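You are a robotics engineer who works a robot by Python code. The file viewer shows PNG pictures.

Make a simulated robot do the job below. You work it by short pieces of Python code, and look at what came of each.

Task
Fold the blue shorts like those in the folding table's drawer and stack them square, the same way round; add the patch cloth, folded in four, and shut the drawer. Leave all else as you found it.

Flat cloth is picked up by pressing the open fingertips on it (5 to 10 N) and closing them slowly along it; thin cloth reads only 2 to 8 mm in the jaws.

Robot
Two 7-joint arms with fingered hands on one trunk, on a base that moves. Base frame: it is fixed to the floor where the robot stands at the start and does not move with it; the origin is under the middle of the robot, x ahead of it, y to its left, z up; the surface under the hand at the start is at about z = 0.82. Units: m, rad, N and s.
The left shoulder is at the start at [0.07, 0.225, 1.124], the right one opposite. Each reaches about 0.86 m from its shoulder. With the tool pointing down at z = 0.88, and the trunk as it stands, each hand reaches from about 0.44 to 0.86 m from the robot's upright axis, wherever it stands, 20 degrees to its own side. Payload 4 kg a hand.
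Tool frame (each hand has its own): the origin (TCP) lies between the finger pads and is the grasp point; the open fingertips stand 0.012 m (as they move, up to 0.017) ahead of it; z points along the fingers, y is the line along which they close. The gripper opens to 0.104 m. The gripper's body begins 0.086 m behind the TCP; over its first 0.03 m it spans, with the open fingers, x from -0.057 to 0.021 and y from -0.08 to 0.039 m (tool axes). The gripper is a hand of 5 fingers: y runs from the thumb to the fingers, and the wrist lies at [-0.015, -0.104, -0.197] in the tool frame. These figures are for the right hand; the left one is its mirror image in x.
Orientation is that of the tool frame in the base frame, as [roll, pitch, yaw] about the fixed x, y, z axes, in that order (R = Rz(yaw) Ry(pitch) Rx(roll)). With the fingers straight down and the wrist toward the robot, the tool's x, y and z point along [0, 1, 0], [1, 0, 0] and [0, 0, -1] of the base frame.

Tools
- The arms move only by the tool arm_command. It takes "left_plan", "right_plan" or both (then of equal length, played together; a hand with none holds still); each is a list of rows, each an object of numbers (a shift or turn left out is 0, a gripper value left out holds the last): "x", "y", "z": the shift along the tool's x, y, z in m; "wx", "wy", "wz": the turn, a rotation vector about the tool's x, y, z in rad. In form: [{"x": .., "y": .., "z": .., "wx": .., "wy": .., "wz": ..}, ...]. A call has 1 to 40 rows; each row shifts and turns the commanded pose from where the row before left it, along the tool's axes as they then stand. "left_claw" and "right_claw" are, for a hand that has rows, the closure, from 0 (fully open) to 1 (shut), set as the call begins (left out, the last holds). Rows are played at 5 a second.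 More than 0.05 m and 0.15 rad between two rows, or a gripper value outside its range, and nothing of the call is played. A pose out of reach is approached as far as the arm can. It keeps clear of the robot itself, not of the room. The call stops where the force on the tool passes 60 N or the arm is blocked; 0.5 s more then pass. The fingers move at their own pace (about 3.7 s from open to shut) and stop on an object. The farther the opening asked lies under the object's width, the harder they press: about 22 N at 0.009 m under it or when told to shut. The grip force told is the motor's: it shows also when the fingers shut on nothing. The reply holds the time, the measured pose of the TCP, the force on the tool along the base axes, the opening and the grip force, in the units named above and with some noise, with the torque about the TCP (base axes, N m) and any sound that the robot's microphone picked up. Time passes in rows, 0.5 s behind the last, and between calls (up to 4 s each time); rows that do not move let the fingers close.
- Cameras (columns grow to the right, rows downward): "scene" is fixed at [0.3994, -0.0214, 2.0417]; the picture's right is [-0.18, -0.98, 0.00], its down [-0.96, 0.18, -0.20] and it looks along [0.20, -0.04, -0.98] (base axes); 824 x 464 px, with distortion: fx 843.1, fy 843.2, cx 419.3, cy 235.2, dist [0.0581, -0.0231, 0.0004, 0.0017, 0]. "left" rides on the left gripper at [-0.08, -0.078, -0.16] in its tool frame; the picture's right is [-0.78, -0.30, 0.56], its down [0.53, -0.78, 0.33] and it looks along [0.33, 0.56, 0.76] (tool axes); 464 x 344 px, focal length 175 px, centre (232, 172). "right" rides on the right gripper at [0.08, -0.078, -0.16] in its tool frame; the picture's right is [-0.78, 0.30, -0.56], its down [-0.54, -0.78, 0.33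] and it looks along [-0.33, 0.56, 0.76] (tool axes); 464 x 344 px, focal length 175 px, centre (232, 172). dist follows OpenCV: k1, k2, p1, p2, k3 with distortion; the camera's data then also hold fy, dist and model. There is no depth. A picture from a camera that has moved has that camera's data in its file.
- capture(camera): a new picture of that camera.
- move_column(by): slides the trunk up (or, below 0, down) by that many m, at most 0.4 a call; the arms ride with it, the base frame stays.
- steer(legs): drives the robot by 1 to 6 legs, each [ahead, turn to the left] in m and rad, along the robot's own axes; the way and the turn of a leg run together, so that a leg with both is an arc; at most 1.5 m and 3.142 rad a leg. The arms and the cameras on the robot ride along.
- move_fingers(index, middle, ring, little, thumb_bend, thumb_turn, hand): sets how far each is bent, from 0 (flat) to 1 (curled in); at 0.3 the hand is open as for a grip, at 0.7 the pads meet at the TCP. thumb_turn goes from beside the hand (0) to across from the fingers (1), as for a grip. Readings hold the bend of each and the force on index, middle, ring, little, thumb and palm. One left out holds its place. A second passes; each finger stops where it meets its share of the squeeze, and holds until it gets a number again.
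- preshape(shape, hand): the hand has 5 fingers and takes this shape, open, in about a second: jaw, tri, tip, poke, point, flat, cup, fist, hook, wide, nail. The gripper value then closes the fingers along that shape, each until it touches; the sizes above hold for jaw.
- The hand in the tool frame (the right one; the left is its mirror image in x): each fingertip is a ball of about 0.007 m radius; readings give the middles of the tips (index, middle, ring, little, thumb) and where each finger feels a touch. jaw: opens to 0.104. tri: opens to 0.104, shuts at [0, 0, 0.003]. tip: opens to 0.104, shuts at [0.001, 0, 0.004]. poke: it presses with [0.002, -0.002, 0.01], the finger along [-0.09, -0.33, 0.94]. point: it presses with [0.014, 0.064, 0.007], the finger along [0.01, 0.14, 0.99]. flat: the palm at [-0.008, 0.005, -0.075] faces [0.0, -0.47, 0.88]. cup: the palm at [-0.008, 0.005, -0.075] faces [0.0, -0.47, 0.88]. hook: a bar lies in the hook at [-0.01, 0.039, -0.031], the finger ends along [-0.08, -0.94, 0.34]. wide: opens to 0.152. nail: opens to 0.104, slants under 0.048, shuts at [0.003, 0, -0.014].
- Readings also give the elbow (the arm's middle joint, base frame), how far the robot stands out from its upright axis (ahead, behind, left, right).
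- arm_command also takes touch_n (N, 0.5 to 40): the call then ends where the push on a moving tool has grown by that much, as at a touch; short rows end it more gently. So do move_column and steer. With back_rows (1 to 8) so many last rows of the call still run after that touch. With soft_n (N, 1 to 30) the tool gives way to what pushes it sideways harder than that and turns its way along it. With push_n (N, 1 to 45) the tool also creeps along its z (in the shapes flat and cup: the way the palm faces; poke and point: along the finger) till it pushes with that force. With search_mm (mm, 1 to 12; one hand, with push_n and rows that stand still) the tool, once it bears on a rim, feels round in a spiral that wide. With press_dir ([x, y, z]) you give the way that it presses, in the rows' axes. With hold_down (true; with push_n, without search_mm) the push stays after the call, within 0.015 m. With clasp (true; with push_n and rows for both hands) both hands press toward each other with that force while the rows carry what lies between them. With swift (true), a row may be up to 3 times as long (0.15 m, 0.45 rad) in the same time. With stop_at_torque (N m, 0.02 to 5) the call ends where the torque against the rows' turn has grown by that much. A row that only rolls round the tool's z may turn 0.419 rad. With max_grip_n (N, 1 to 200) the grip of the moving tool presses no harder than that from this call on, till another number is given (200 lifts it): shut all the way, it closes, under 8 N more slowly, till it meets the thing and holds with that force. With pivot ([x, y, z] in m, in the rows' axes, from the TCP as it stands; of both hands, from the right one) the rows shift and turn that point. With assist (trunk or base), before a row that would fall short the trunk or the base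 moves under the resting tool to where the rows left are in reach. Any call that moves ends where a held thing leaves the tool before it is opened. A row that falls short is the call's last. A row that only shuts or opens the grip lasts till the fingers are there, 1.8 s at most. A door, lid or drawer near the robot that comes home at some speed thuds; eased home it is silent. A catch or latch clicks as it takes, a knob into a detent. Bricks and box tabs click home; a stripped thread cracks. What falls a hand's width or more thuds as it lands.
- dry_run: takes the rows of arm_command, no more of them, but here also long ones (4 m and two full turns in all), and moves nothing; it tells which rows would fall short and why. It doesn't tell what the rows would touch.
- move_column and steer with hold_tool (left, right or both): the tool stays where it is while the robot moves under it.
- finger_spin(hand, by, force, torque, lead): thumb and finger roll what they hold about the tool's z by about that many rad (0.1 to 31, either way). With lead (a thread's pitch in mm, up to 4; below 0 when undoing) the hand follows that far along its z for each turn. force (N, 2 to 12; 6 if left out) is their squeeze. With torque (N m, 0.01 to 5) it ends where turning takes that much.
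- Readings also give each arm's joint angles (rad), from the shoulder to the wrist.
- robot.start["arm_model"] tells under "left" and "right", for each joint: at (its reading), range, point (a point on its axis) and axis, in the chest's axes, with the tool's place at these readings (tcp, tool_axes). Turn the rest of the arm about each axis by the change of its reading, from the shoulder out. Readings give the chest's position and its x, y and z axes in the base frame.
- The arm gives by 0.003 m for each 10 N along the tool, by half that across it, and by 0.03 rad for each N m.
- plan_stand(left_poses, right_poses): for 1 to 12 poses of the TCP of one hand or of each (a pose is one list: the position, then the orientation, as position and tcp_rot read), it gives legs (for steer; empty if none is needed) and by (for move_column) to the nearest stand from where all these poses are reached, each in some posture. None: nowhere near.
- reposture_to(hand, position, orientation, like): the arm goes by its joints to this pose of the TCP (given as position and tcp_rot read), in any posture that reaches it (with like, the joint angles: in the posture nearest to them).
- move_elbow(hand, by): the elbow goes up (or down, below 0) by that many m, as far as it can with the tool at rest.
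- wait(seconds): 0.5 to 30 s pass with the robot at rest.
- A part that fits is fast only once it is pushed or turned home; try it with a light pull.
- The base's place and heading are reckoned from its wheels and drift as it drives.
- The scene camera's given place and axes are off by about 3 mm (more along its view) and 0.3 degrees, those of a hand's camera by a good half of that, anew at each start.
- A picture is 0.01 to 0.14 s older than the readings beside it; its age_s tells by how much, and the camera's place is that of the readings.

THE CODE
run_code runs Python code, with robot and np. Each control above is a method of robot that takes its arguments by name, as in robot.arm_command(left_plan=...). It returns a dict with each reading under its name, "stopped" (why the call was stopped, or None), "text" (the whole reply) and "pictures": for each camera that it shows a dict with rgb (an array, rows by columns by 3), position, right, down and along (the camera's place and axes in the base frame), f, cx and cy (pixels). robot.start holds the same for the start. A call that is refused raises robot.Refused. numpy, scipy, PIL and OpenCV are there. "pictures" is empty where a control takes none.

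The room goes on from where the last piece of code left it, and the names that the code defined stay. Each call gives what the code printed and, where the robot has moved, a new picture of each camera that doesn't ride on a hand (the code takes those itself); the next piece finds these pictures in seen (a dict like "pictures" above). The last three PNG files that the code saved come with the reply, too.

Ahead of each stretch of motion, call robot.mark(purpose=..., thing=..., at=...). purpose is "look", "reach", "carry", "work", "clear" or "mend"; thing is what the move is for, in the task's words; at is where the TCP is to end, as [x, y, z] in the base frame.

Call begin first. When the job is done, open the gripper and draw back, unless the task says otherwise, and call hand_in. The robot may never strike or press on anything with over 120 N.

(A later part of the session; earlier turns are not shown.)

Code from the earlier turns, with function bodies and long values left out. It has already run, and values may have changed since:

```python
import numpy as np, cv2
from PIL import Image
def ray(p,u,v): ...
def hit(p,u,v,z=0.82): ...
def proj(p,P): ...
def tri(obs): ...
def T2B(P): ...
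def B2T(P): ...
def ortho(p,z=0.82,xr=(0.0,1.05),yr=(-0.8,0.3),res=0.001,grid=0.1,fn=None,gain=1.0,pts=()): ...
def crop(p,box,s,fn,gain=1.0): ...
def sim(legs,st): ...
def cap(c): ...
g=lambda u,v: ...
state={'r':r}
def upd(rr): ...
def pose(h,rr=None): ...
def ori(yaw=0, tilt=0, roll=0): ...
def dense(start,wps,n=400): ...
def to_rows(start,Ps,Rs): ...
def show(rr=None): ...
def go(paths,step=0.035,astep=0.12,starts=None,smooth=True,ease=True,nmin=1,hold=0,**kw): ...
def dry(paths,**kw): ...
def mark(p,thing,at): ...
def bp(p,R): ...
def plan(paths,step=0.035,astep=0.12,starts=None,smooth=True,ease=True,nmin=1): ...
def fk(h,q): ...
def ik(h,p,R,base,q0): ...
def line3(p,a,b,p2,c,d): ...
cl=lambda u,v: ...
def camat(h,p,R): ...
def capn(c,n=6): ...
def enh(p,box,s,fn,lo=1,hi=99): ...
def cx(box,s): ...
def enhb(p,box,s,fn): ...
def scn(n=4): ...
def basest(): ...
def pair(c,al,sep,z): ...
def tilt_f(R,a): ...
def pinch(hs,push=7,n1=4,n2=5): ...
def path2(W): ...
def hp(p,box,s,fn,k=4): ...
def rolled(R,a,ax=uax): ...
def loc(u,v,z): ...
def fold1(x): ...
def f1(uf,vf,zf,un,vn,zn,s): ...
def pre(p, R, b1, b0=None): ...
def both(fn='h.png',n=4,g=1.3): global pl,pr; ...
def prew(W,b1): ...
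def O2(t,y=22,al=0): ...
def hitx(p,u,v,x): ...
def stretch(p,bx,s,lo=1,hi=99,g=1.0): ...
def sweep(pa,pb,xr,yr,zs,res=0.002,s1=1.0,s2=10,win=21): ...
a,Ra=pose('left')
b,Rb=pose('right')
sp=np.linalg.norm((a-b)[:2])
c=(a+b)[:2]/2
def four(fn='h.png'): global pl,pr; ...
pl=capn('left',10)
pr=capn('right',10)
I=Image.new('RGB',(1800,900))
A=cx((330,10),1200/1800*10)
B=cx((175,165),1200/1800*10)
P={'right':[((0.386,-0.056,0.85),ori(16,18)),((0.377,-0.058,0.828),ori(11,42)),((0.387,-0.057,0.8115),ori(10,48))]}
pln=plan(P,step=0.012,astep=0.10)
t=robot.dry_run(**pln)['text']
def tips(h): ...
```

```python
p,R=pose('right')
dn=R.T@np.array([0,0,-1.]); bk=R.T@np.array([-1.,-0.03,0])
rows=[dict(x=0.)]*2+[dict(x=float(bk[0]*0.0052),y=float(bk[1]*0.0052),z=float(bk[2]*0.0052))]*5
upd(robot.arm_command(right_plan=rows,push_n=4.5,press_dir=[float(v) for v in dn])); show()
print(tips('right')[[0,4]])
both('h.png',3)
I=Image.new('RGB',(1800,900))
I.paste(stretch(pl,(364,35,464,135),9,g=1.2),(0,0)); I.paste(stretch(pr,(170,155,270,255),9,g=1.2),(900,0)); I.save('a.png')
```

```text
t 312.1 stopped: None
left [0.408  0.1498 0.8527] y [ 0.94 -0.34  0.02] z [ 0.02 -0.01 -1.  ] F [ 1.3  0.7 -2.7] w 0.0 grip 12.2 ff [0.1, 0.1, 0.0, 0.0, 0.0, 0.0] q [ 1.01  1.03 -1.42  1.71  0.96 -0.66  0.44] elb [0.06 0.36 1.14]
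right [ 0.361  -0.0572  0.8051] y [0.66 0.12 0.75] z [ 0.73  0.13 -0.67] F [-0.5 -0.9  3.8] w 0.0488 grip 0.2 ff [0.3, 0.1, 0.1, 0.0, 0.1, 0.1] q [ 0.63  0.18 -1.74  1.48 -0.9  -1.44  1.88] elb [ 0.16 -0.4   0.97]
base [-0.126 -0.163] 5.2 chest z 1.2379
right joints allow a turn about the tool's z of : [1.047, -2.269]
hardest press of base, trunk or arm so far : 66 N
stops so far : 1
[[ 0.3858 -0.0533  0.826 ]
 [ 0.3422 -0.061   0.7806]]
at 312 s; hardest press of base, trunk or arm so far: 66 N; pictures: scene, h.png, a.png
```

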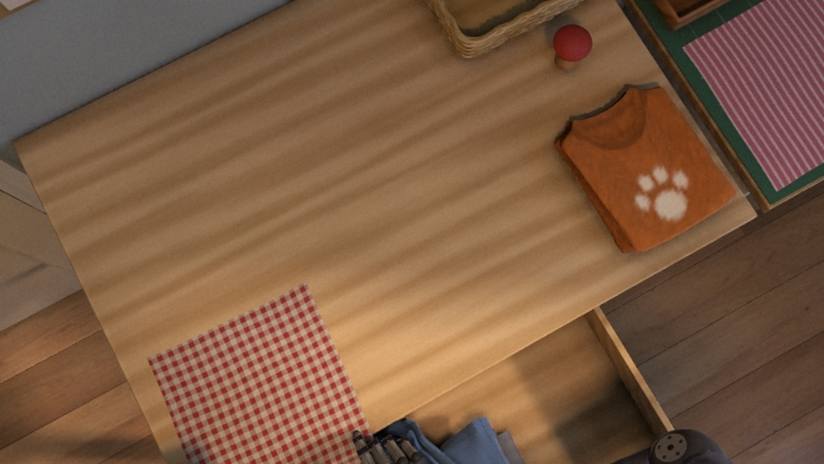

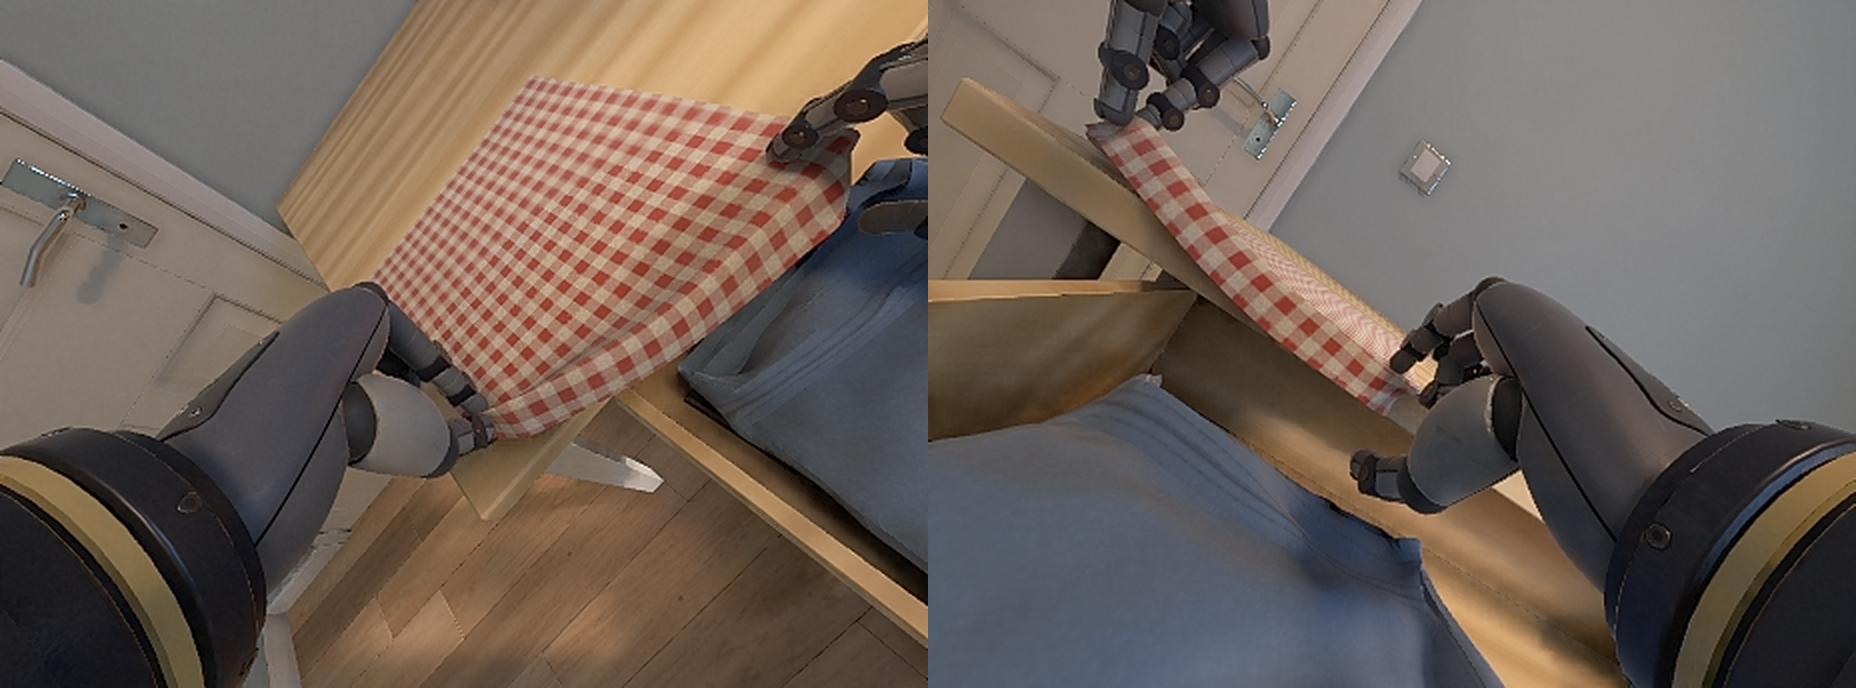

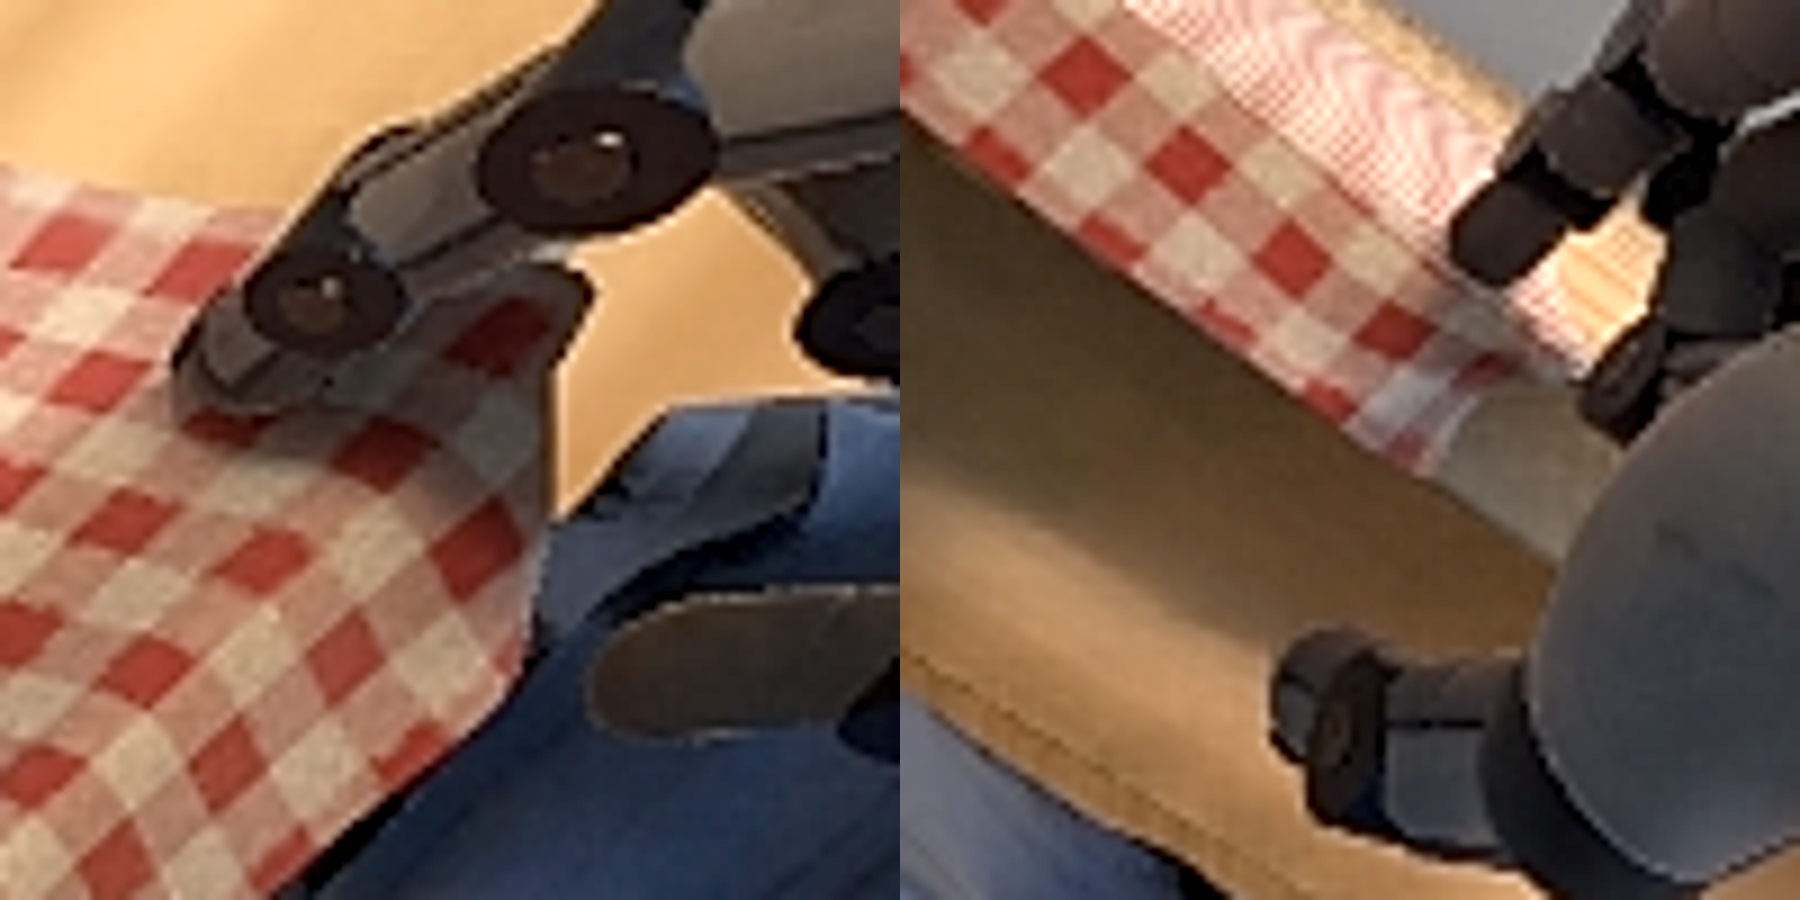

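```python
A=cx((364,35),9); B=cx((170,155),9)
for n,a_,b_ in [('corner',(518,685),(1425-900,477)),('red1',(478,548),(1500-900,368)),('red corner',(500,668),(1408-900,452)),('red2',(345,660),(1395-900,330)),('red edge2',(412,752),(1325-900,400))]:
    X,res=tri([(pl,*A(*a_)),(pr,*B(*b_))]); print(n,B2T(X).round(4),res)
```

```text
corner [ 0.3503 -0.0499  0.8008] [0.0076 0.0076]
red1 [ 0.3588 -0.0526  0.815 ] [0.0065 0.0065]
red corner [ 0.3524 -0.0484  0.8023] [0.006 0.006]
red2 [ 0.3625 -0.04    0.8108] [0.0067 0.0067]
red edge2 [ 0.3535 -0.037   0.8017] [0.0061 0.0061]
at 312 s; hardest press of base, trunk or arm so far: 66 N; pictures: none, as the robot has not moved
```

```python
Ls={'c':(505,665),'e2':(412,752),'e3':(285,860),'r1':(478,548),'r2':(345,660),'r3':(232,765),'s0':(497,338),'s1':(385,452),'s2':(260,560)}
Rs={'h1':(1408,452),'h2':(1325,400),'h3':(1225,322),'f1':(1500,368),'f2':(1395,330),'f3':(1290,262)}
for k,b_ in Rs.items():
    out=[]
    for j,a_ in Ls.items():
        X,res=tri([(pl,*A(*a_)),(pr,*B(b_[0]-900,b_[1]))])
        if res[0]<0.003: out.append((j,B2T(X).round(3).tolist(),float(res[0])))
    print(k,out)
print(B2T(pl['position']),B2T(pr['position']), B2T(camat('left',*pose('left'))['position']),B2T(camat('right',*pose('right'))['position']))
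```

```text
h1 [('r1', [0.362, -0.055, 0.802], 0.001), ('s1', [0.377, -0.062, 0.8], 0.0024)]
h2 [('c', [0.351, -0.041, 0.805], 0.001), ('r2', [0.365, -0.042, 0.8], 0.0026), ('s2', [0.38, -0.048, 0.798], 0.0013)]
h3 [('e2', [0.352, -0.027, 0.806], 0.0001), ('r3', [0.366, -0.026, 0.801], 0.0029)]
f1 [('s0', [0.37, -0.063, 0.818], 0.0022)]
f2 [('r1', [0.359, -0.045, 0.815], 0.0002)]
f3 [('c', [0.348, -0.03, 0.818], 0.0011), ('r2', [0.361, -0.03, 0.814], 0.0003)]
[0.30507563 0.10150911 1.0116    ] [ 0.17795826 -0.00902312  0.8537    ] [0.30461607 0.10238751 1.01130085] [ 0.17825833 -0.00894047  0.85353916]
at 312 s; hardest press of base, trunk or arm so far: 66 N; pictures: none, as the robot has not moved
```

```python
p,R=pose('right')
Ps=[(0.365,-0.054,0.8135),(0.372,-0.049,0.8185),(0.373,-0.047,0.8215),(0.371,-0.046,0.8235),(0.368,-0.046,0.825),(0.365,-0.046,0.8265),(0.364,-0.046,0.8275)]
rows=to_rows((p,R),np.array(Ps),[R]*len(Ps))+[dict(x=0.)]*3
mark('reach','patch cloth',Ps[-1])
upd(robot.arm_command(right_plan=rows,right_claw=1.0,max_grip_n=9)); show()
print(state['r']['right_fingertips'])
both('h.png',3)
I=Image.new('RGB',(1800,900))
I.paste(stretch(pl,(364,35,464,135),9,g=1.2),(0,0)); I.paste(stretch(pr,(170,155,270,255),9,g=1.2),(900,0)); I.save('a.png')
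```

```text
t 314.7 stopped: None
left [0.4082 0.1498 0.8526] y [ 0.94 -0.34  0.02] z [ 0.02 -0.01 -1.  ] F [ 1.3  0.6 -2.7] w 0.0 grip 12.8 ff [0.0, 0.1, 0.0, 0.0, 0.0, 0.0] q [ 1.01  1.03 -1.42  1.71  0.96 -0.66  0.44] elb [0.06 0.36 1.14]
right [ 0.3642 -0.0468  0.8248] y [0.66 0.12 0.74] z [ 0.73  0.13 -0.67] F [ 0.1 -1.2 -2.7] w 0.0288 grip 0.0 ff [0.1, 0.0, 0.0, 0.0, 0.0, 0.0] q [ 0.64  0.17 -1.7   1.53 -0.87 -1.44  1.81] elb [ 0.16 -0.4   0.97]
base [-0.126 -0.163] 5.2 chest z 1.2379
left_mean force : [1.01, 1.01, -2.68]
right_mean force : [0.46, -1.17, -2.69]
right joints allow a turn about the tool's z of : [0.873, -2.269]
hardest press of base, trunk or arm so far : 66 N
stops so far : 1
[[-0.0002, 0.0318, 0.0035], [-0.0094, -0.0028, -0.0471], [-0.0252, -0.0069, -0.0547], [-0.0363, -0.0077, -0.0617], [0.0, -0.0092, 0.0026]]
at 315 s; hardest press of base, trunk or arm so far: 66 N; pictures: scene, h.png, a.png
```

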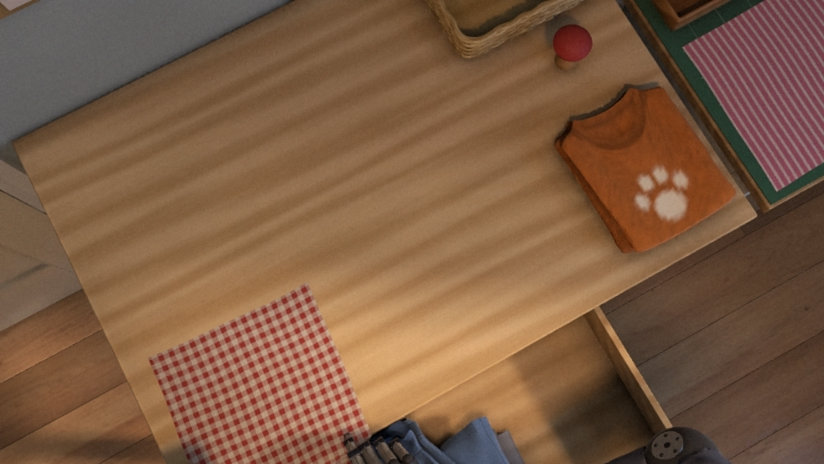

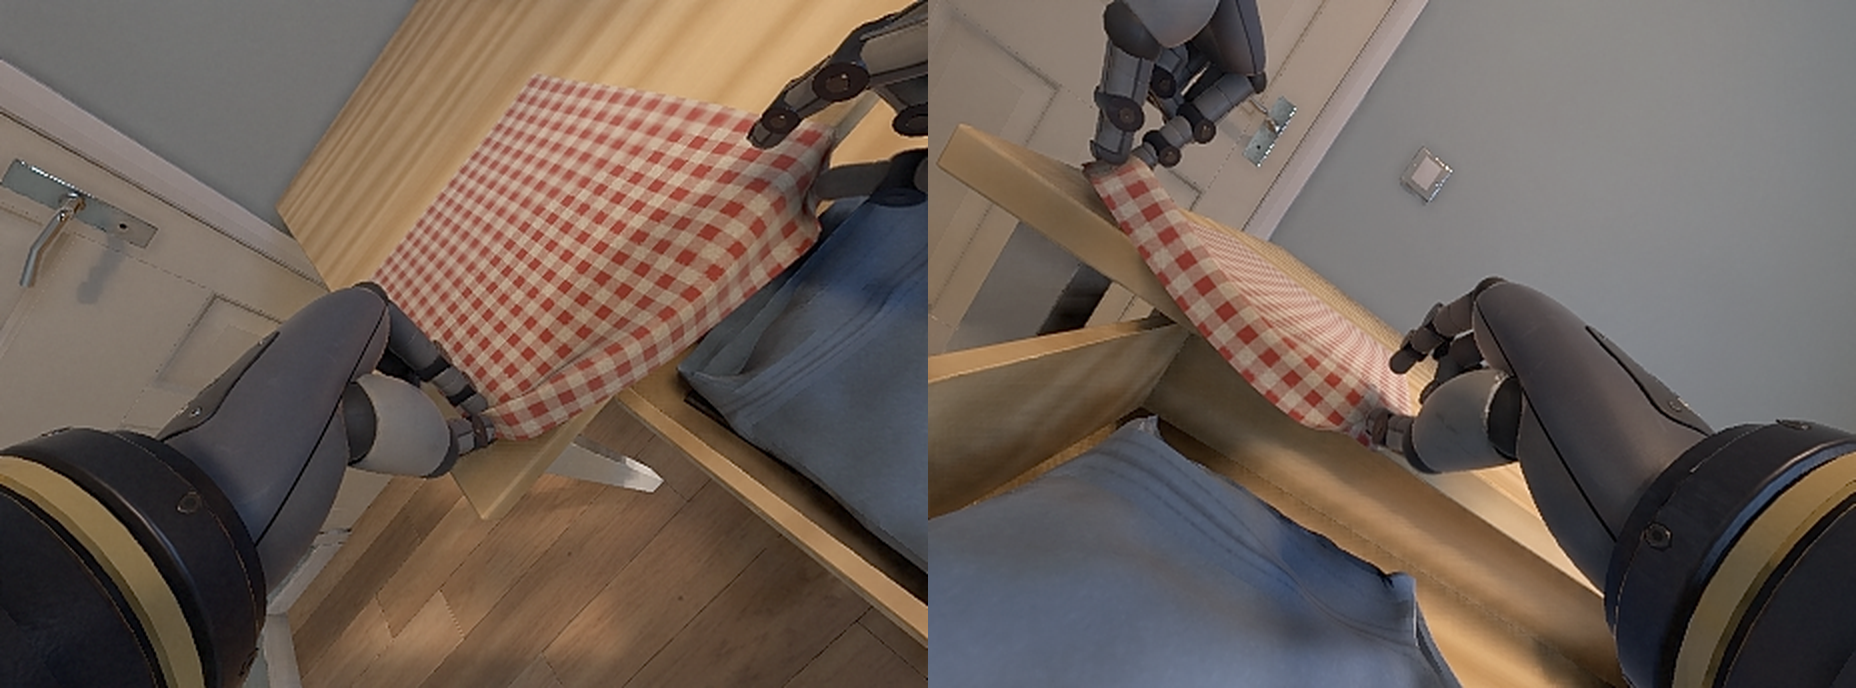

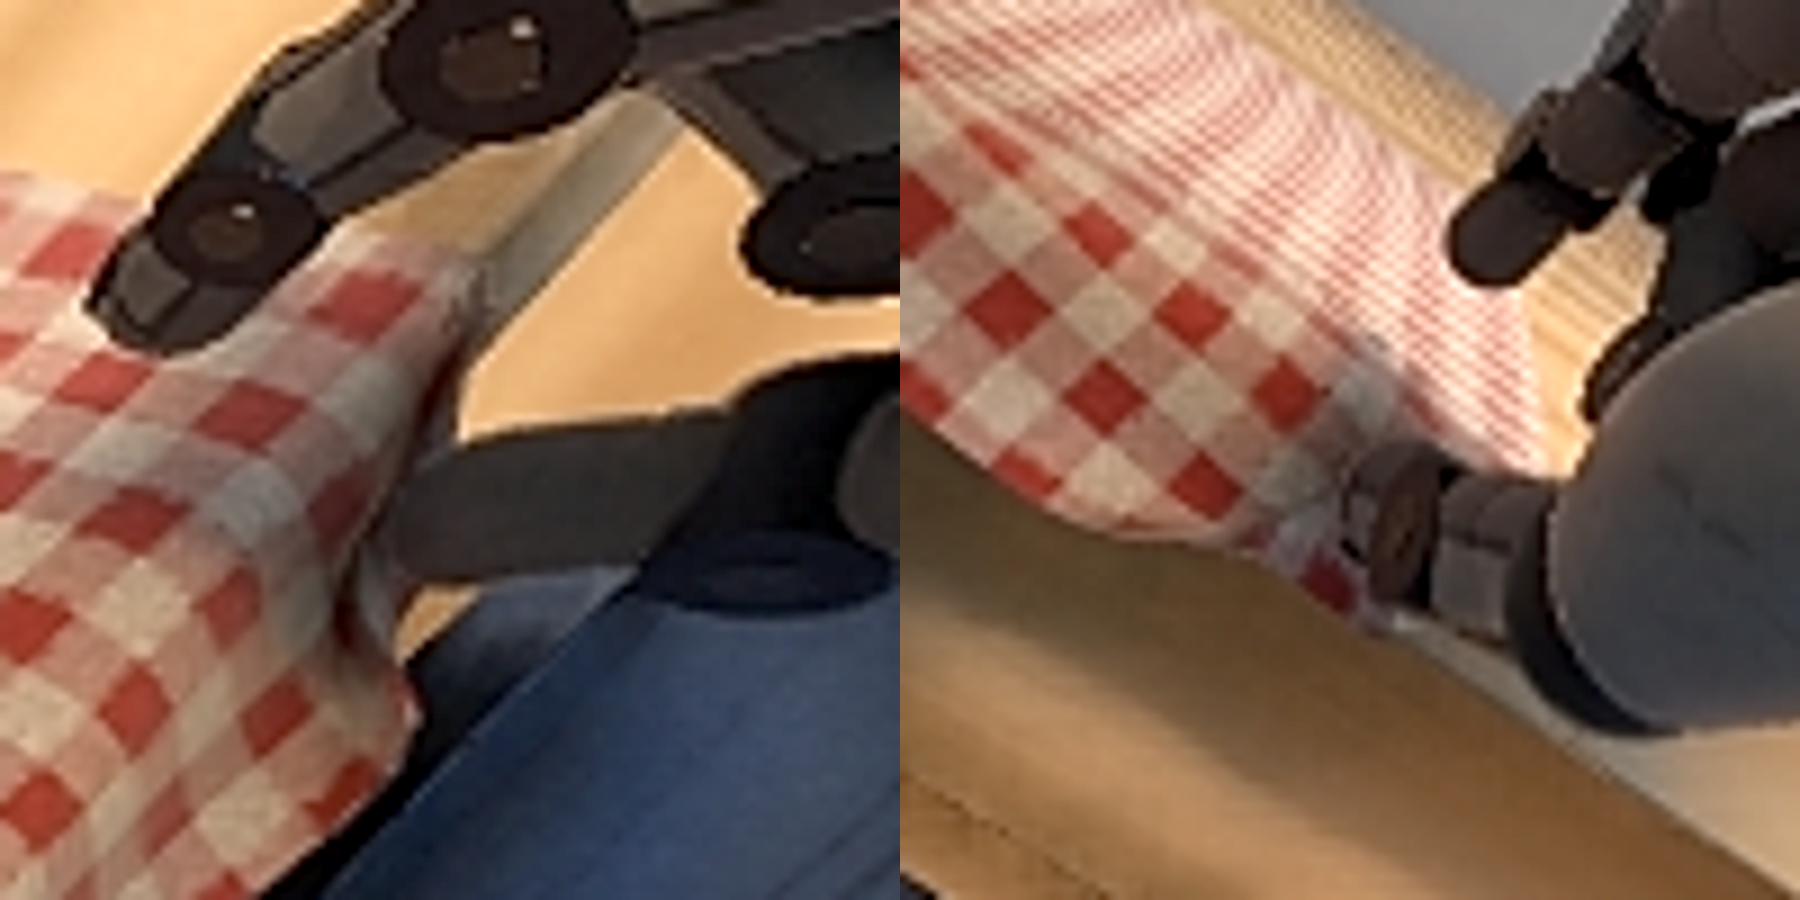

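```python
r=robot.capture(camera='left'); print([k for k in r])
print(r.get('right_fingertips'), r.get('right_gripper_width'), r.get('clock'))
both('h.png',6)
I=Image.new('RGB',(1800,900))
I.paste(stretch(pl,(364,35,464,135),9,g=1.5),(0,0)); I.paste(stretch(pr,(170,155,270,255),9,g=1.5),(900,0)); I.save('a.png')
```

```text
['stopped', 'text', 'taken', 'pictures']
None None None
at 316 s; hardest press of base, trunk or arm so far: 66 N; pictures: h.png, a.png
```

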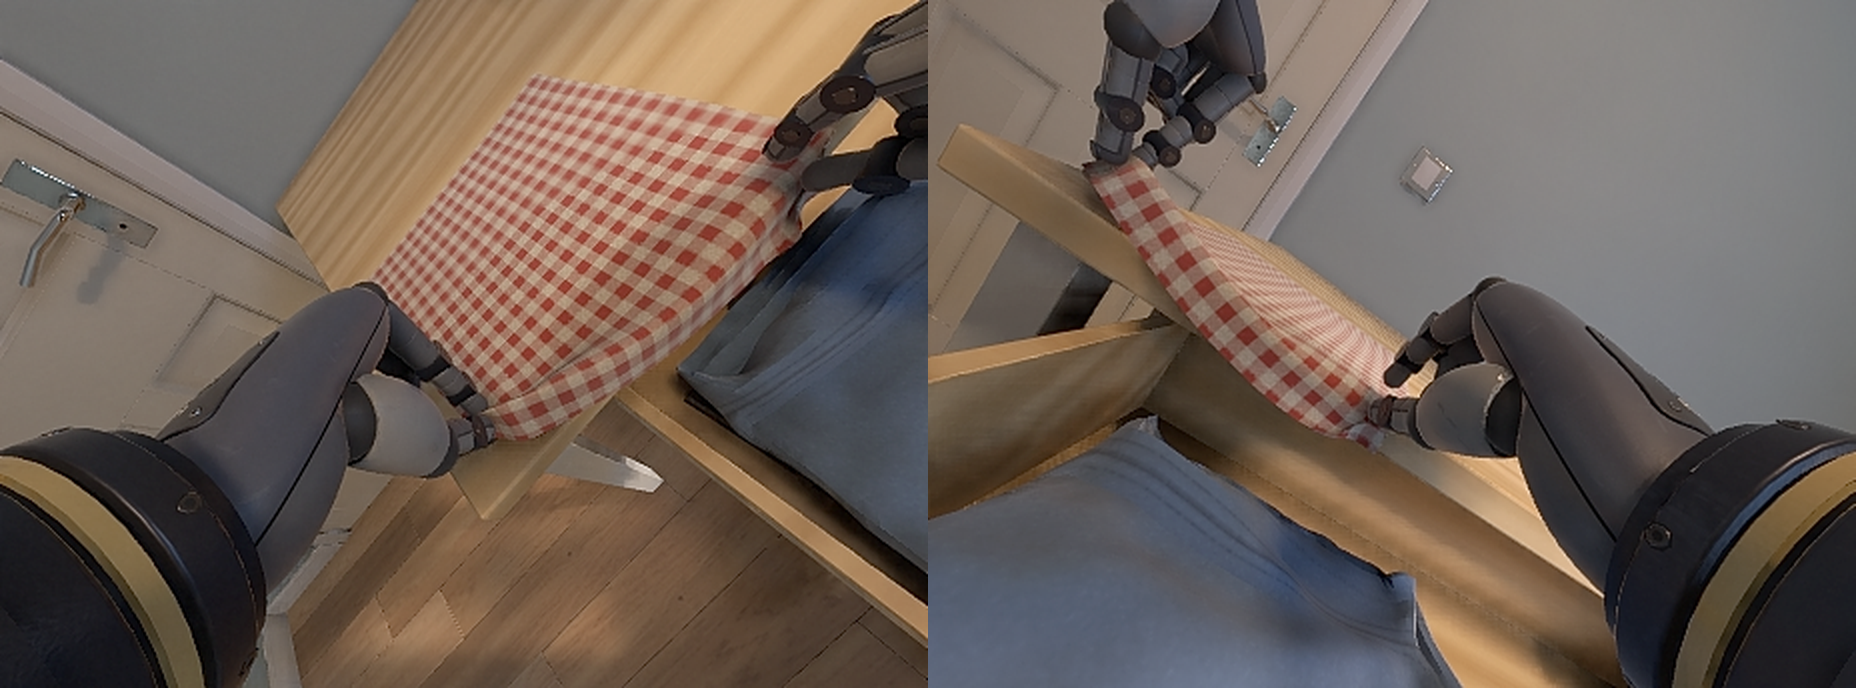

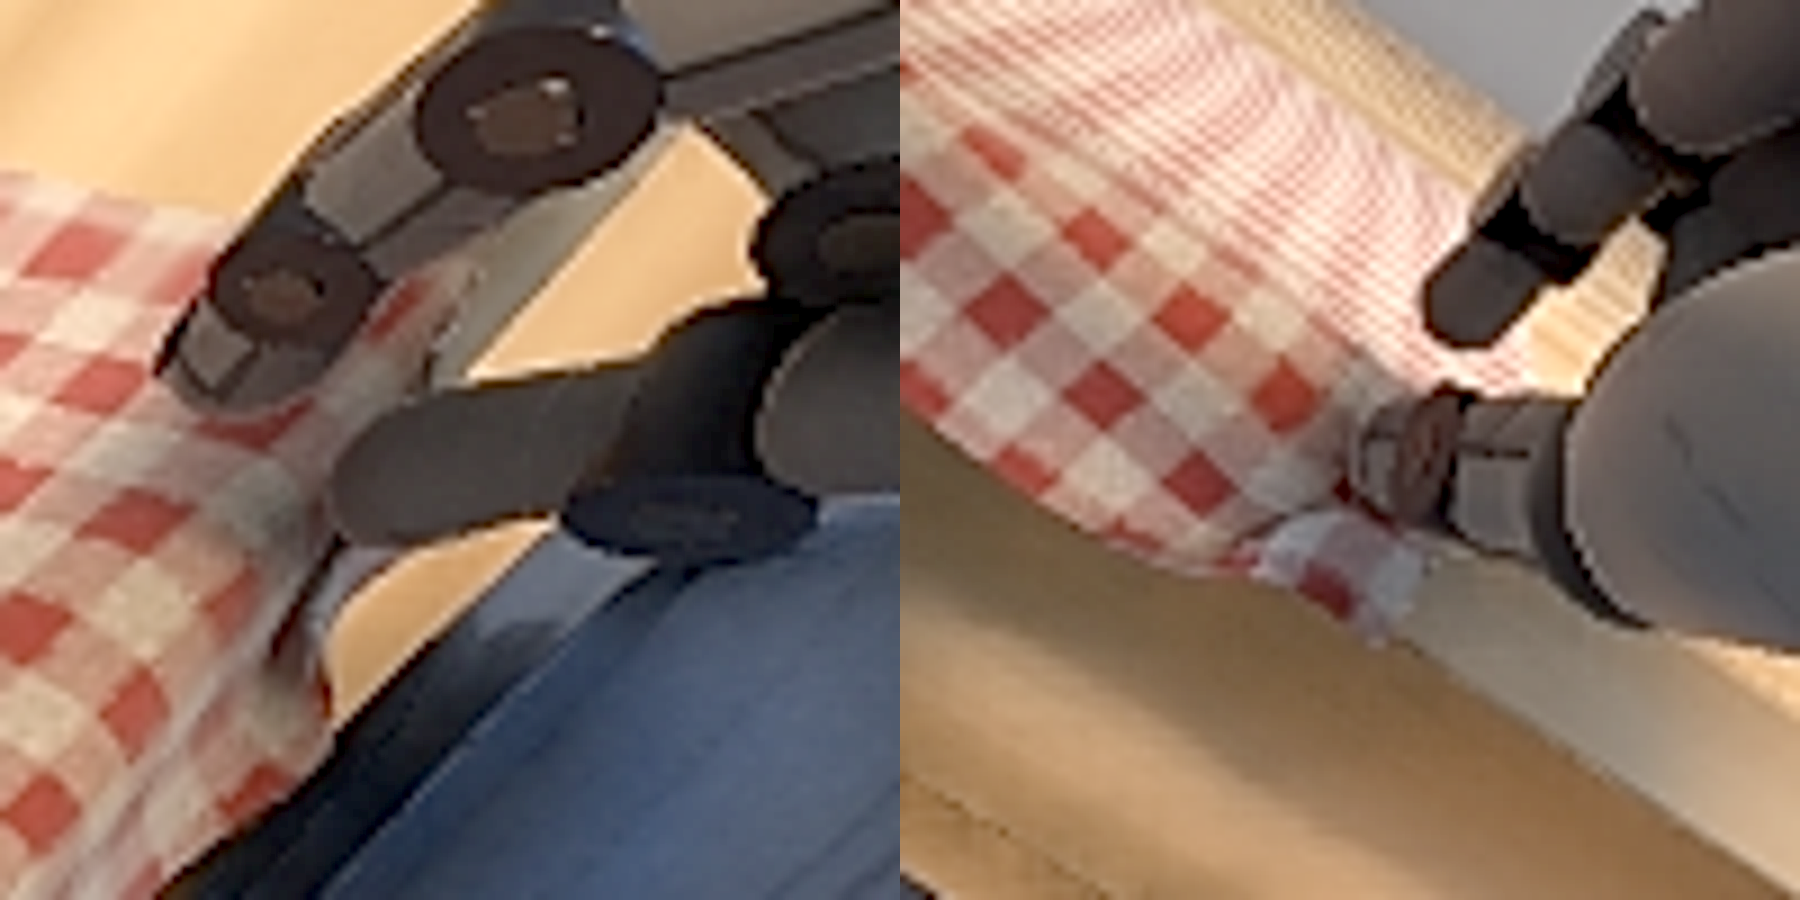

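```python
mark('mend','patch cloth',(0.412,-0.052,0.834))
P={'right':[((0.357,-0.047,0.836),ori(10,42)),((0.378,-0.05,0.858),ori(9,20)),((0.408,-0.052,0.848),ori(8,3)),((0.411,-0.052,0.8345),ori(8,1))],
   'left':[((0.408,0.150,0.852),ori(-20,1)),((0.409,0.150,0.848),ori(-20,1)),((0.411,0.150,0.842),ori(-20,1)),((0.412,0.150,0.838),ori(-20,1))]}
pln=plan(P,step=0.016,astep=0.11); t=robot.dry_run(**pln)['text']; print(len(pln['right_plan']),t.split('left fingertips')[0])
if t.startswith('every'): go(P,step=0.016,astep=0.11,right_claw=0.69,hold=1)
print(tips('right')[[0,4]],state['r']['left_fingertips'])
both('h.png',3)
```

```text
10 every row is in reach

t 318.8 stopped: None
left [0.4117 0.1496 0.8381] y [ 0.94 -0.34  0.02] z [ 0.02 -0.01 -1.  ] F [ 0.1 -0.1 -1.4] w 0.0 grip 12.0 ff [0.0, 0.0, 0.0, 0.0, 0.1, 0.1] q [ 0.99  1.   -1.42  1.67  0.95 -0.63  0.43] elb [0.06 0.35 1.13]
right [ 0.4108 -0.0516  0.8353] y [0.99 0.14 0.02] z [ 0.02 -0.   -1.  ] F [ 0.7 -1.9  1.3] w 0.0312 grip 0.1 ff [0.1, 0.1, 0.0, 0.2, 0.0, 0.0] q [ 0.84  0.13 -1.3   1.5   0.22 -1.4   1.22] elb [ 0.22 -0.38  1.02]
base [-0.126 -0.163] 5.2 chest z 1.2372
left joints allow a turn about the tool's z of : [0.175, -2.967]
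right joints allow a turn about the tool's z of : [1.047, -2.443]
hardest press of base, trunk or arm so far : 66 N
stops so far : 1
[[ 0.4341 -0.048   0.8317]
 [ 0.3877 -0.0555  0.8332]] [[-0.002, 0.0039, 0.0038], [0.0094, -0.0019, -0.0594], [0.0258, -0.0046, -0.0652], [0.0373, -0.006, -0.0699], [0.0009, -0.0103, 0.0034]]
at 319 s; hardest press of base, trunk or arm so far: 66 N; pictures: scene, h.png
```

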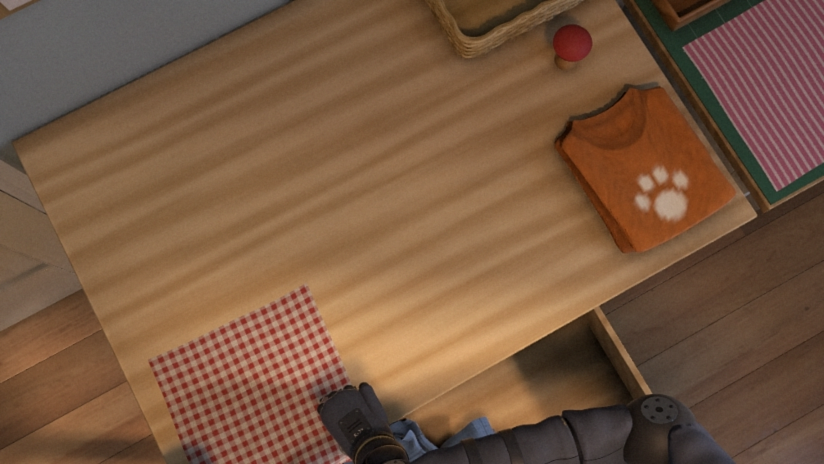

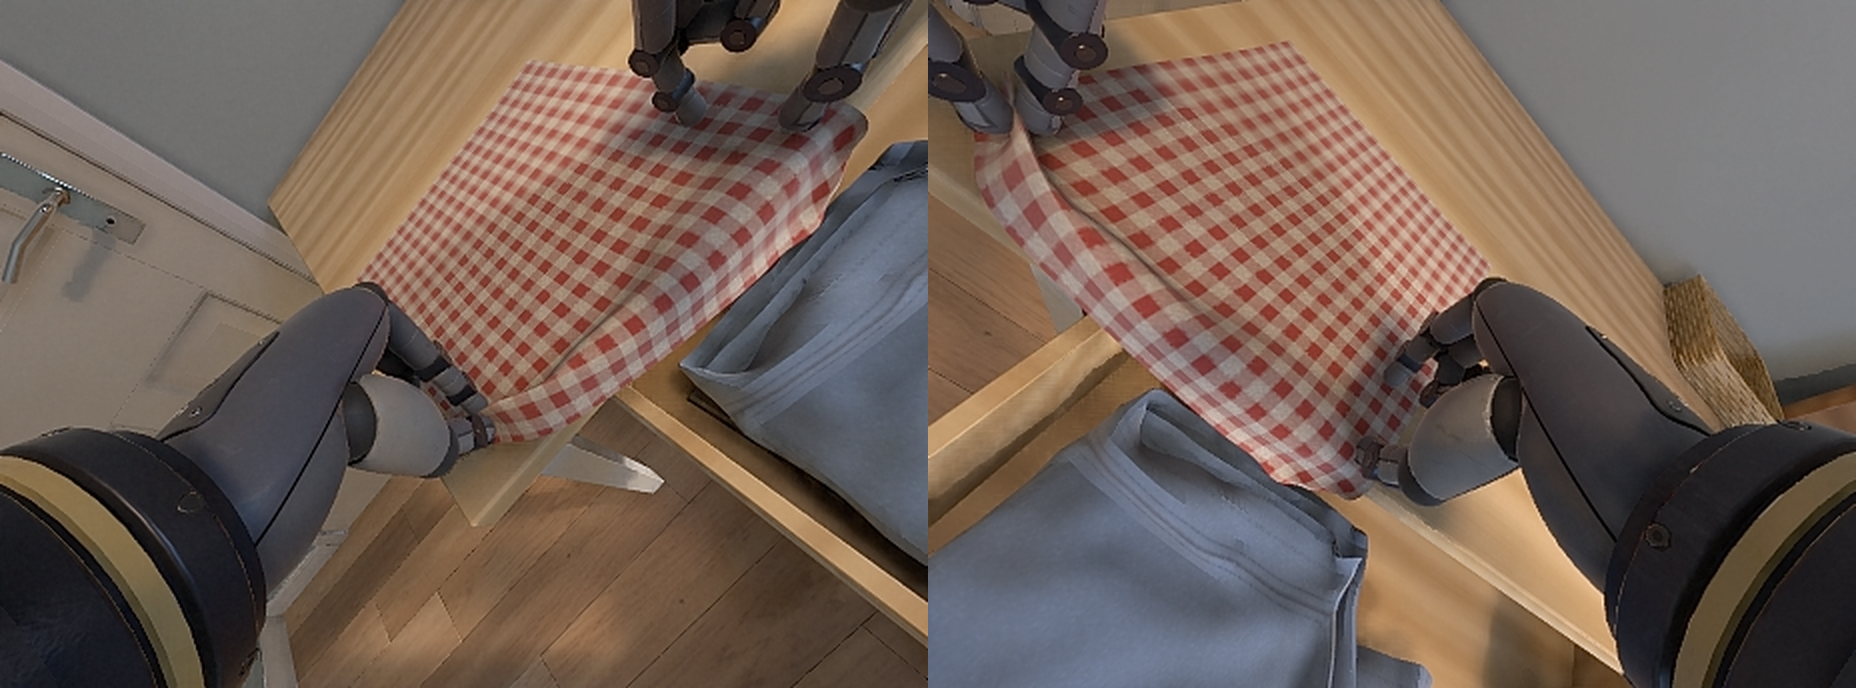

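```python
pR,RR=pose('right'); pL,RL=pose('left')
n=7; f=np.linspace(0,1,n+1)[1:]
PsR=[pR+[0,0,-0.004],pR+[0,0,-0.004]]+[pR+[0.066*k,0.0,-0.004] for k in f]
PsL=[pL,pL]+[pL+[0.046*k,-0.002*k,-0.001*k] for k in f]
mark('mend','patch cloth',PsR[-1])
upd(robot.arm_command(right_plan=to_rows((pR,RR),np.array(PsR),[RR]*len(PsR)),left_plan=to_rows((pL,RL),np.array(PsL),[RL]*len(PsL)))); show()
both('h.png',4)
ortho(pl,0.821,(0.36,0.72),(-0.12,0.22),0.0004,0.02,'a.png',1.3)
```

```text
t 321.5 stopped: None
left [0.4577 0.1478 0.8372] y [ 0.94 -0.34  0.02] z [ 0.02 -0.   -1.  ] F [ 0.3  0.5 -2.1] w 0.0 grip 11.5 ff [0.0, 0.0, 0.1, 0.0, 0.0, 0.0] q [ 1.04  0.88 -1.42  1.48  1.06 -0.64  0.3 ] elb [0.1  0.33 1.13]
right [ 0.4761 -0.0509  0.8331] y [0.99 0.14 0.02] z [ 0.02  0.   -1.  ] F [-1.   0.2  4.2] w 0.0308 grip 0.0 ff [0.0, 0.0, 0.1, 0.1, 0.0, 0.1] q [ 0.91  0.07 -1.24  1.24  0.28 -1.24  1.1 ] elb [ 0.23 -0.36  1.04]
base [-0.126 -0.163] 5.2 chest z 1.2372
left joints allow a turn about the tool's z of : [1.571, -2.793]
right joints allow a turn about the tool's z of : [0.873, -1.745]
hardest press of base, trunk or arm so far : 66 N
stops so far : 1
at 322 s; hardest press of base, trunk or arm so far: 66 N; pictures: scene, h.png, a.png
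```

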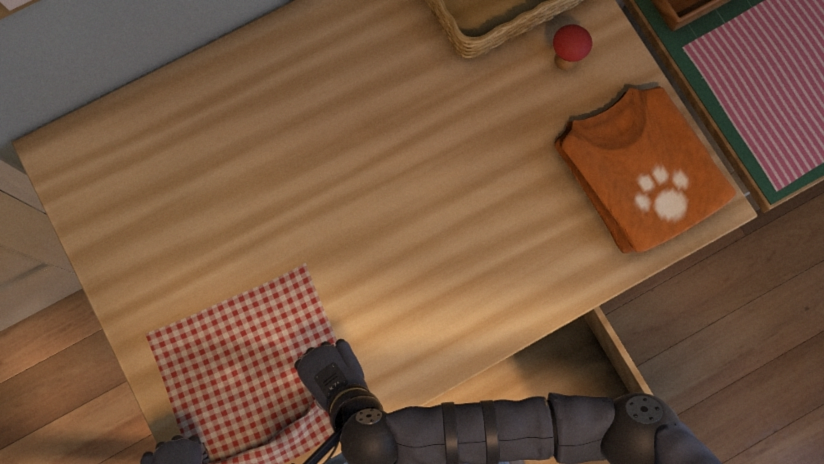

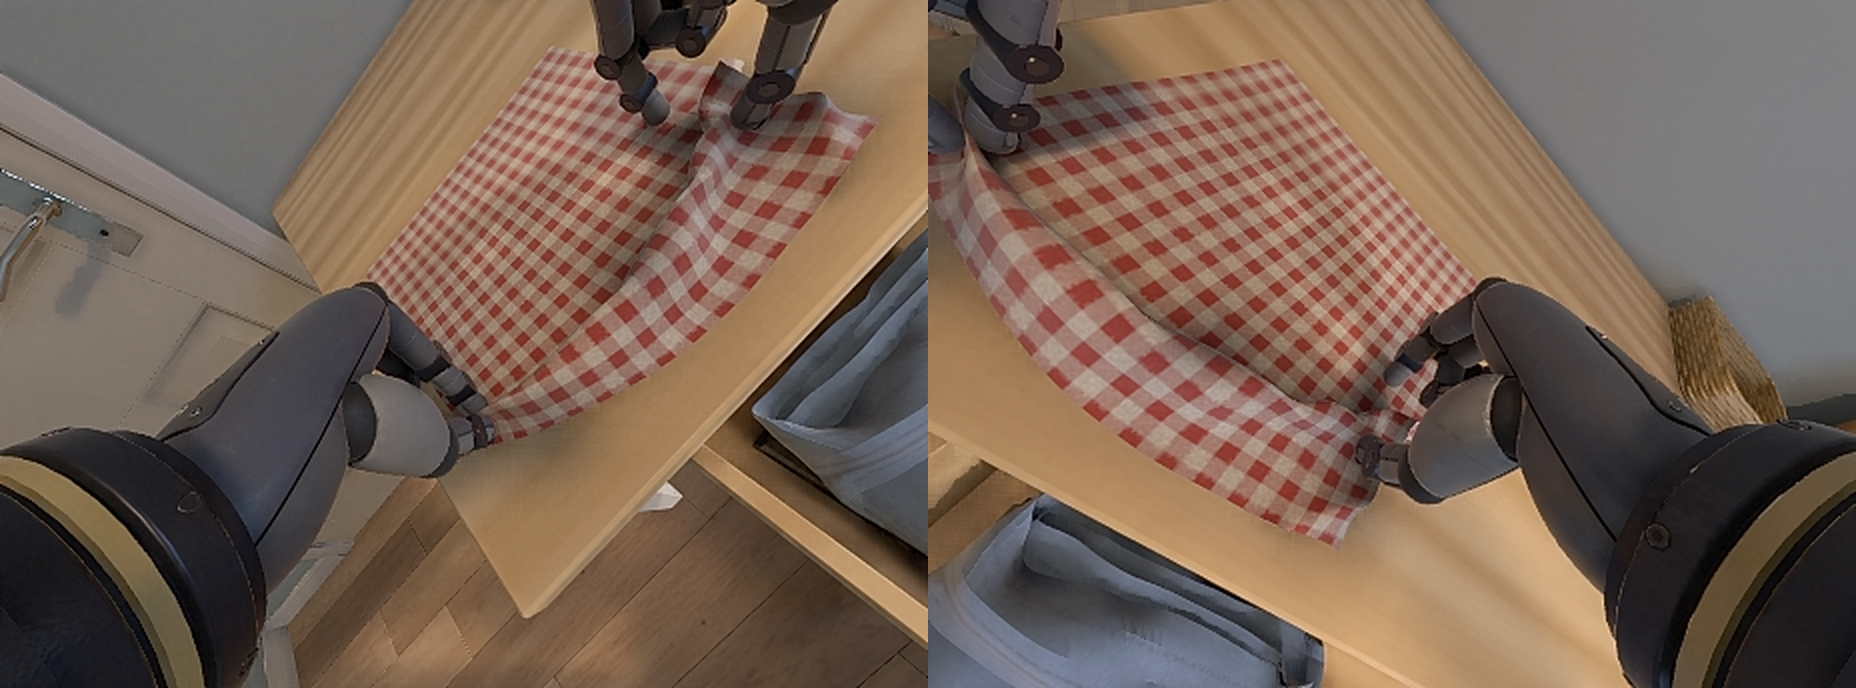

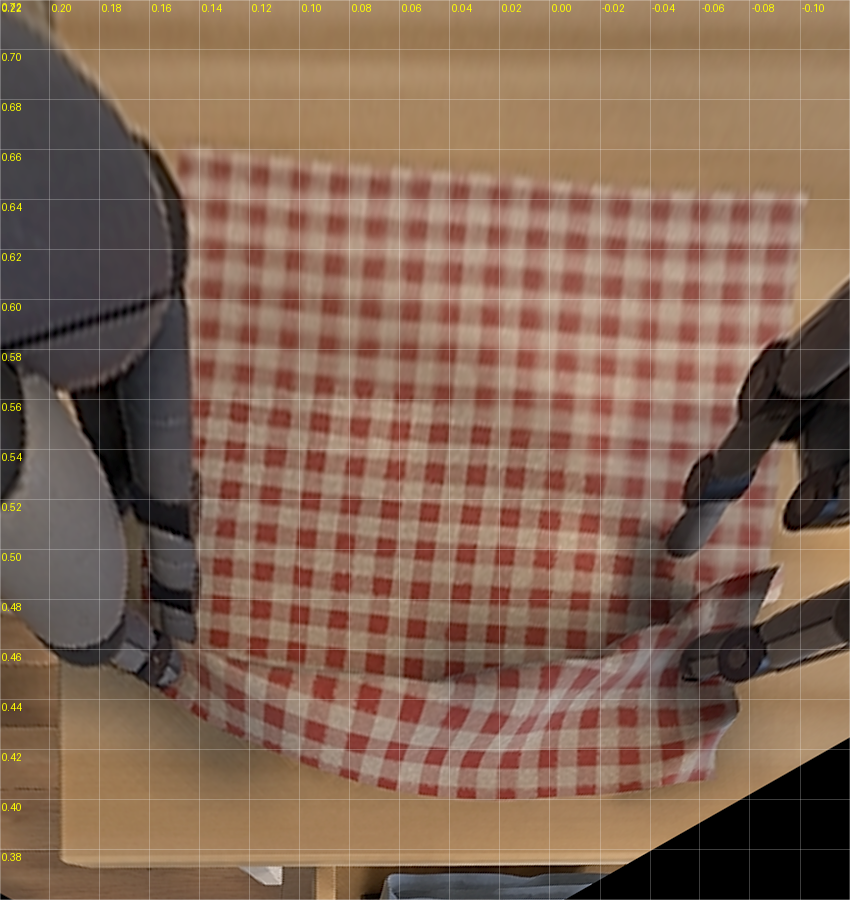

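```python
mark('reach','patch cloth',(0.433,-0.051,0.834))
go({'right':[((0.470,-0.051,0.852),ori(7,0)),((0.440,-0.051,0.856),ori(5,0)),((0.4335,-0.051,0.8365),ori(4,0))]},step=0.013)
four('a.png'); print(tips('right')[[0,4]])
both('h.png',3)
```

```text
t 323.8 stopped: None
left [0.4581 0.148  0.8369] y [ 0.94 -0.34  0.01] z [ 0.01 -0.   -1.  ] F [ 0.3 -0.3 -2.2] w 0.0 grip 12.4 ff [0.0, 0.1, 0.1, 0.0, 0.1, 0.0] q [ 1.04  0.88 -1.42  1.48  1.06 -0.64  0.3 ] elb [0.1  0.33 1.13]
right [ 0.4339 -0.0517  0.834 ] y [1.   0.07 0.  ] z [ 0. -0. -1.] F [-0.5  0.8  1.3] w 0.0312 grip 0.0 ff [0.1, 0.0, 0.1, 0.0, 0.0, 0.0] q [ 0.86  0.09 -1.26  1.38  0.23 -1.39  1.22] elb [ 0.22 -0.36  1.03]
base [-0.126 -0.163] 5.2 chest z 1.2386
right joints allow a turn about the tool's z of : [0.873, -2.094]
hardest press of base, trunk or arm so far : 66 N
stops so far : 1
[[ 0.4573 -0.0498  0.8299]
 [ 0.4099 -0.0533  0.8314]]
at 326 s; hardest press of base, trunk or arm so far: 66 N; pictures: scene, a.png, h.png
```

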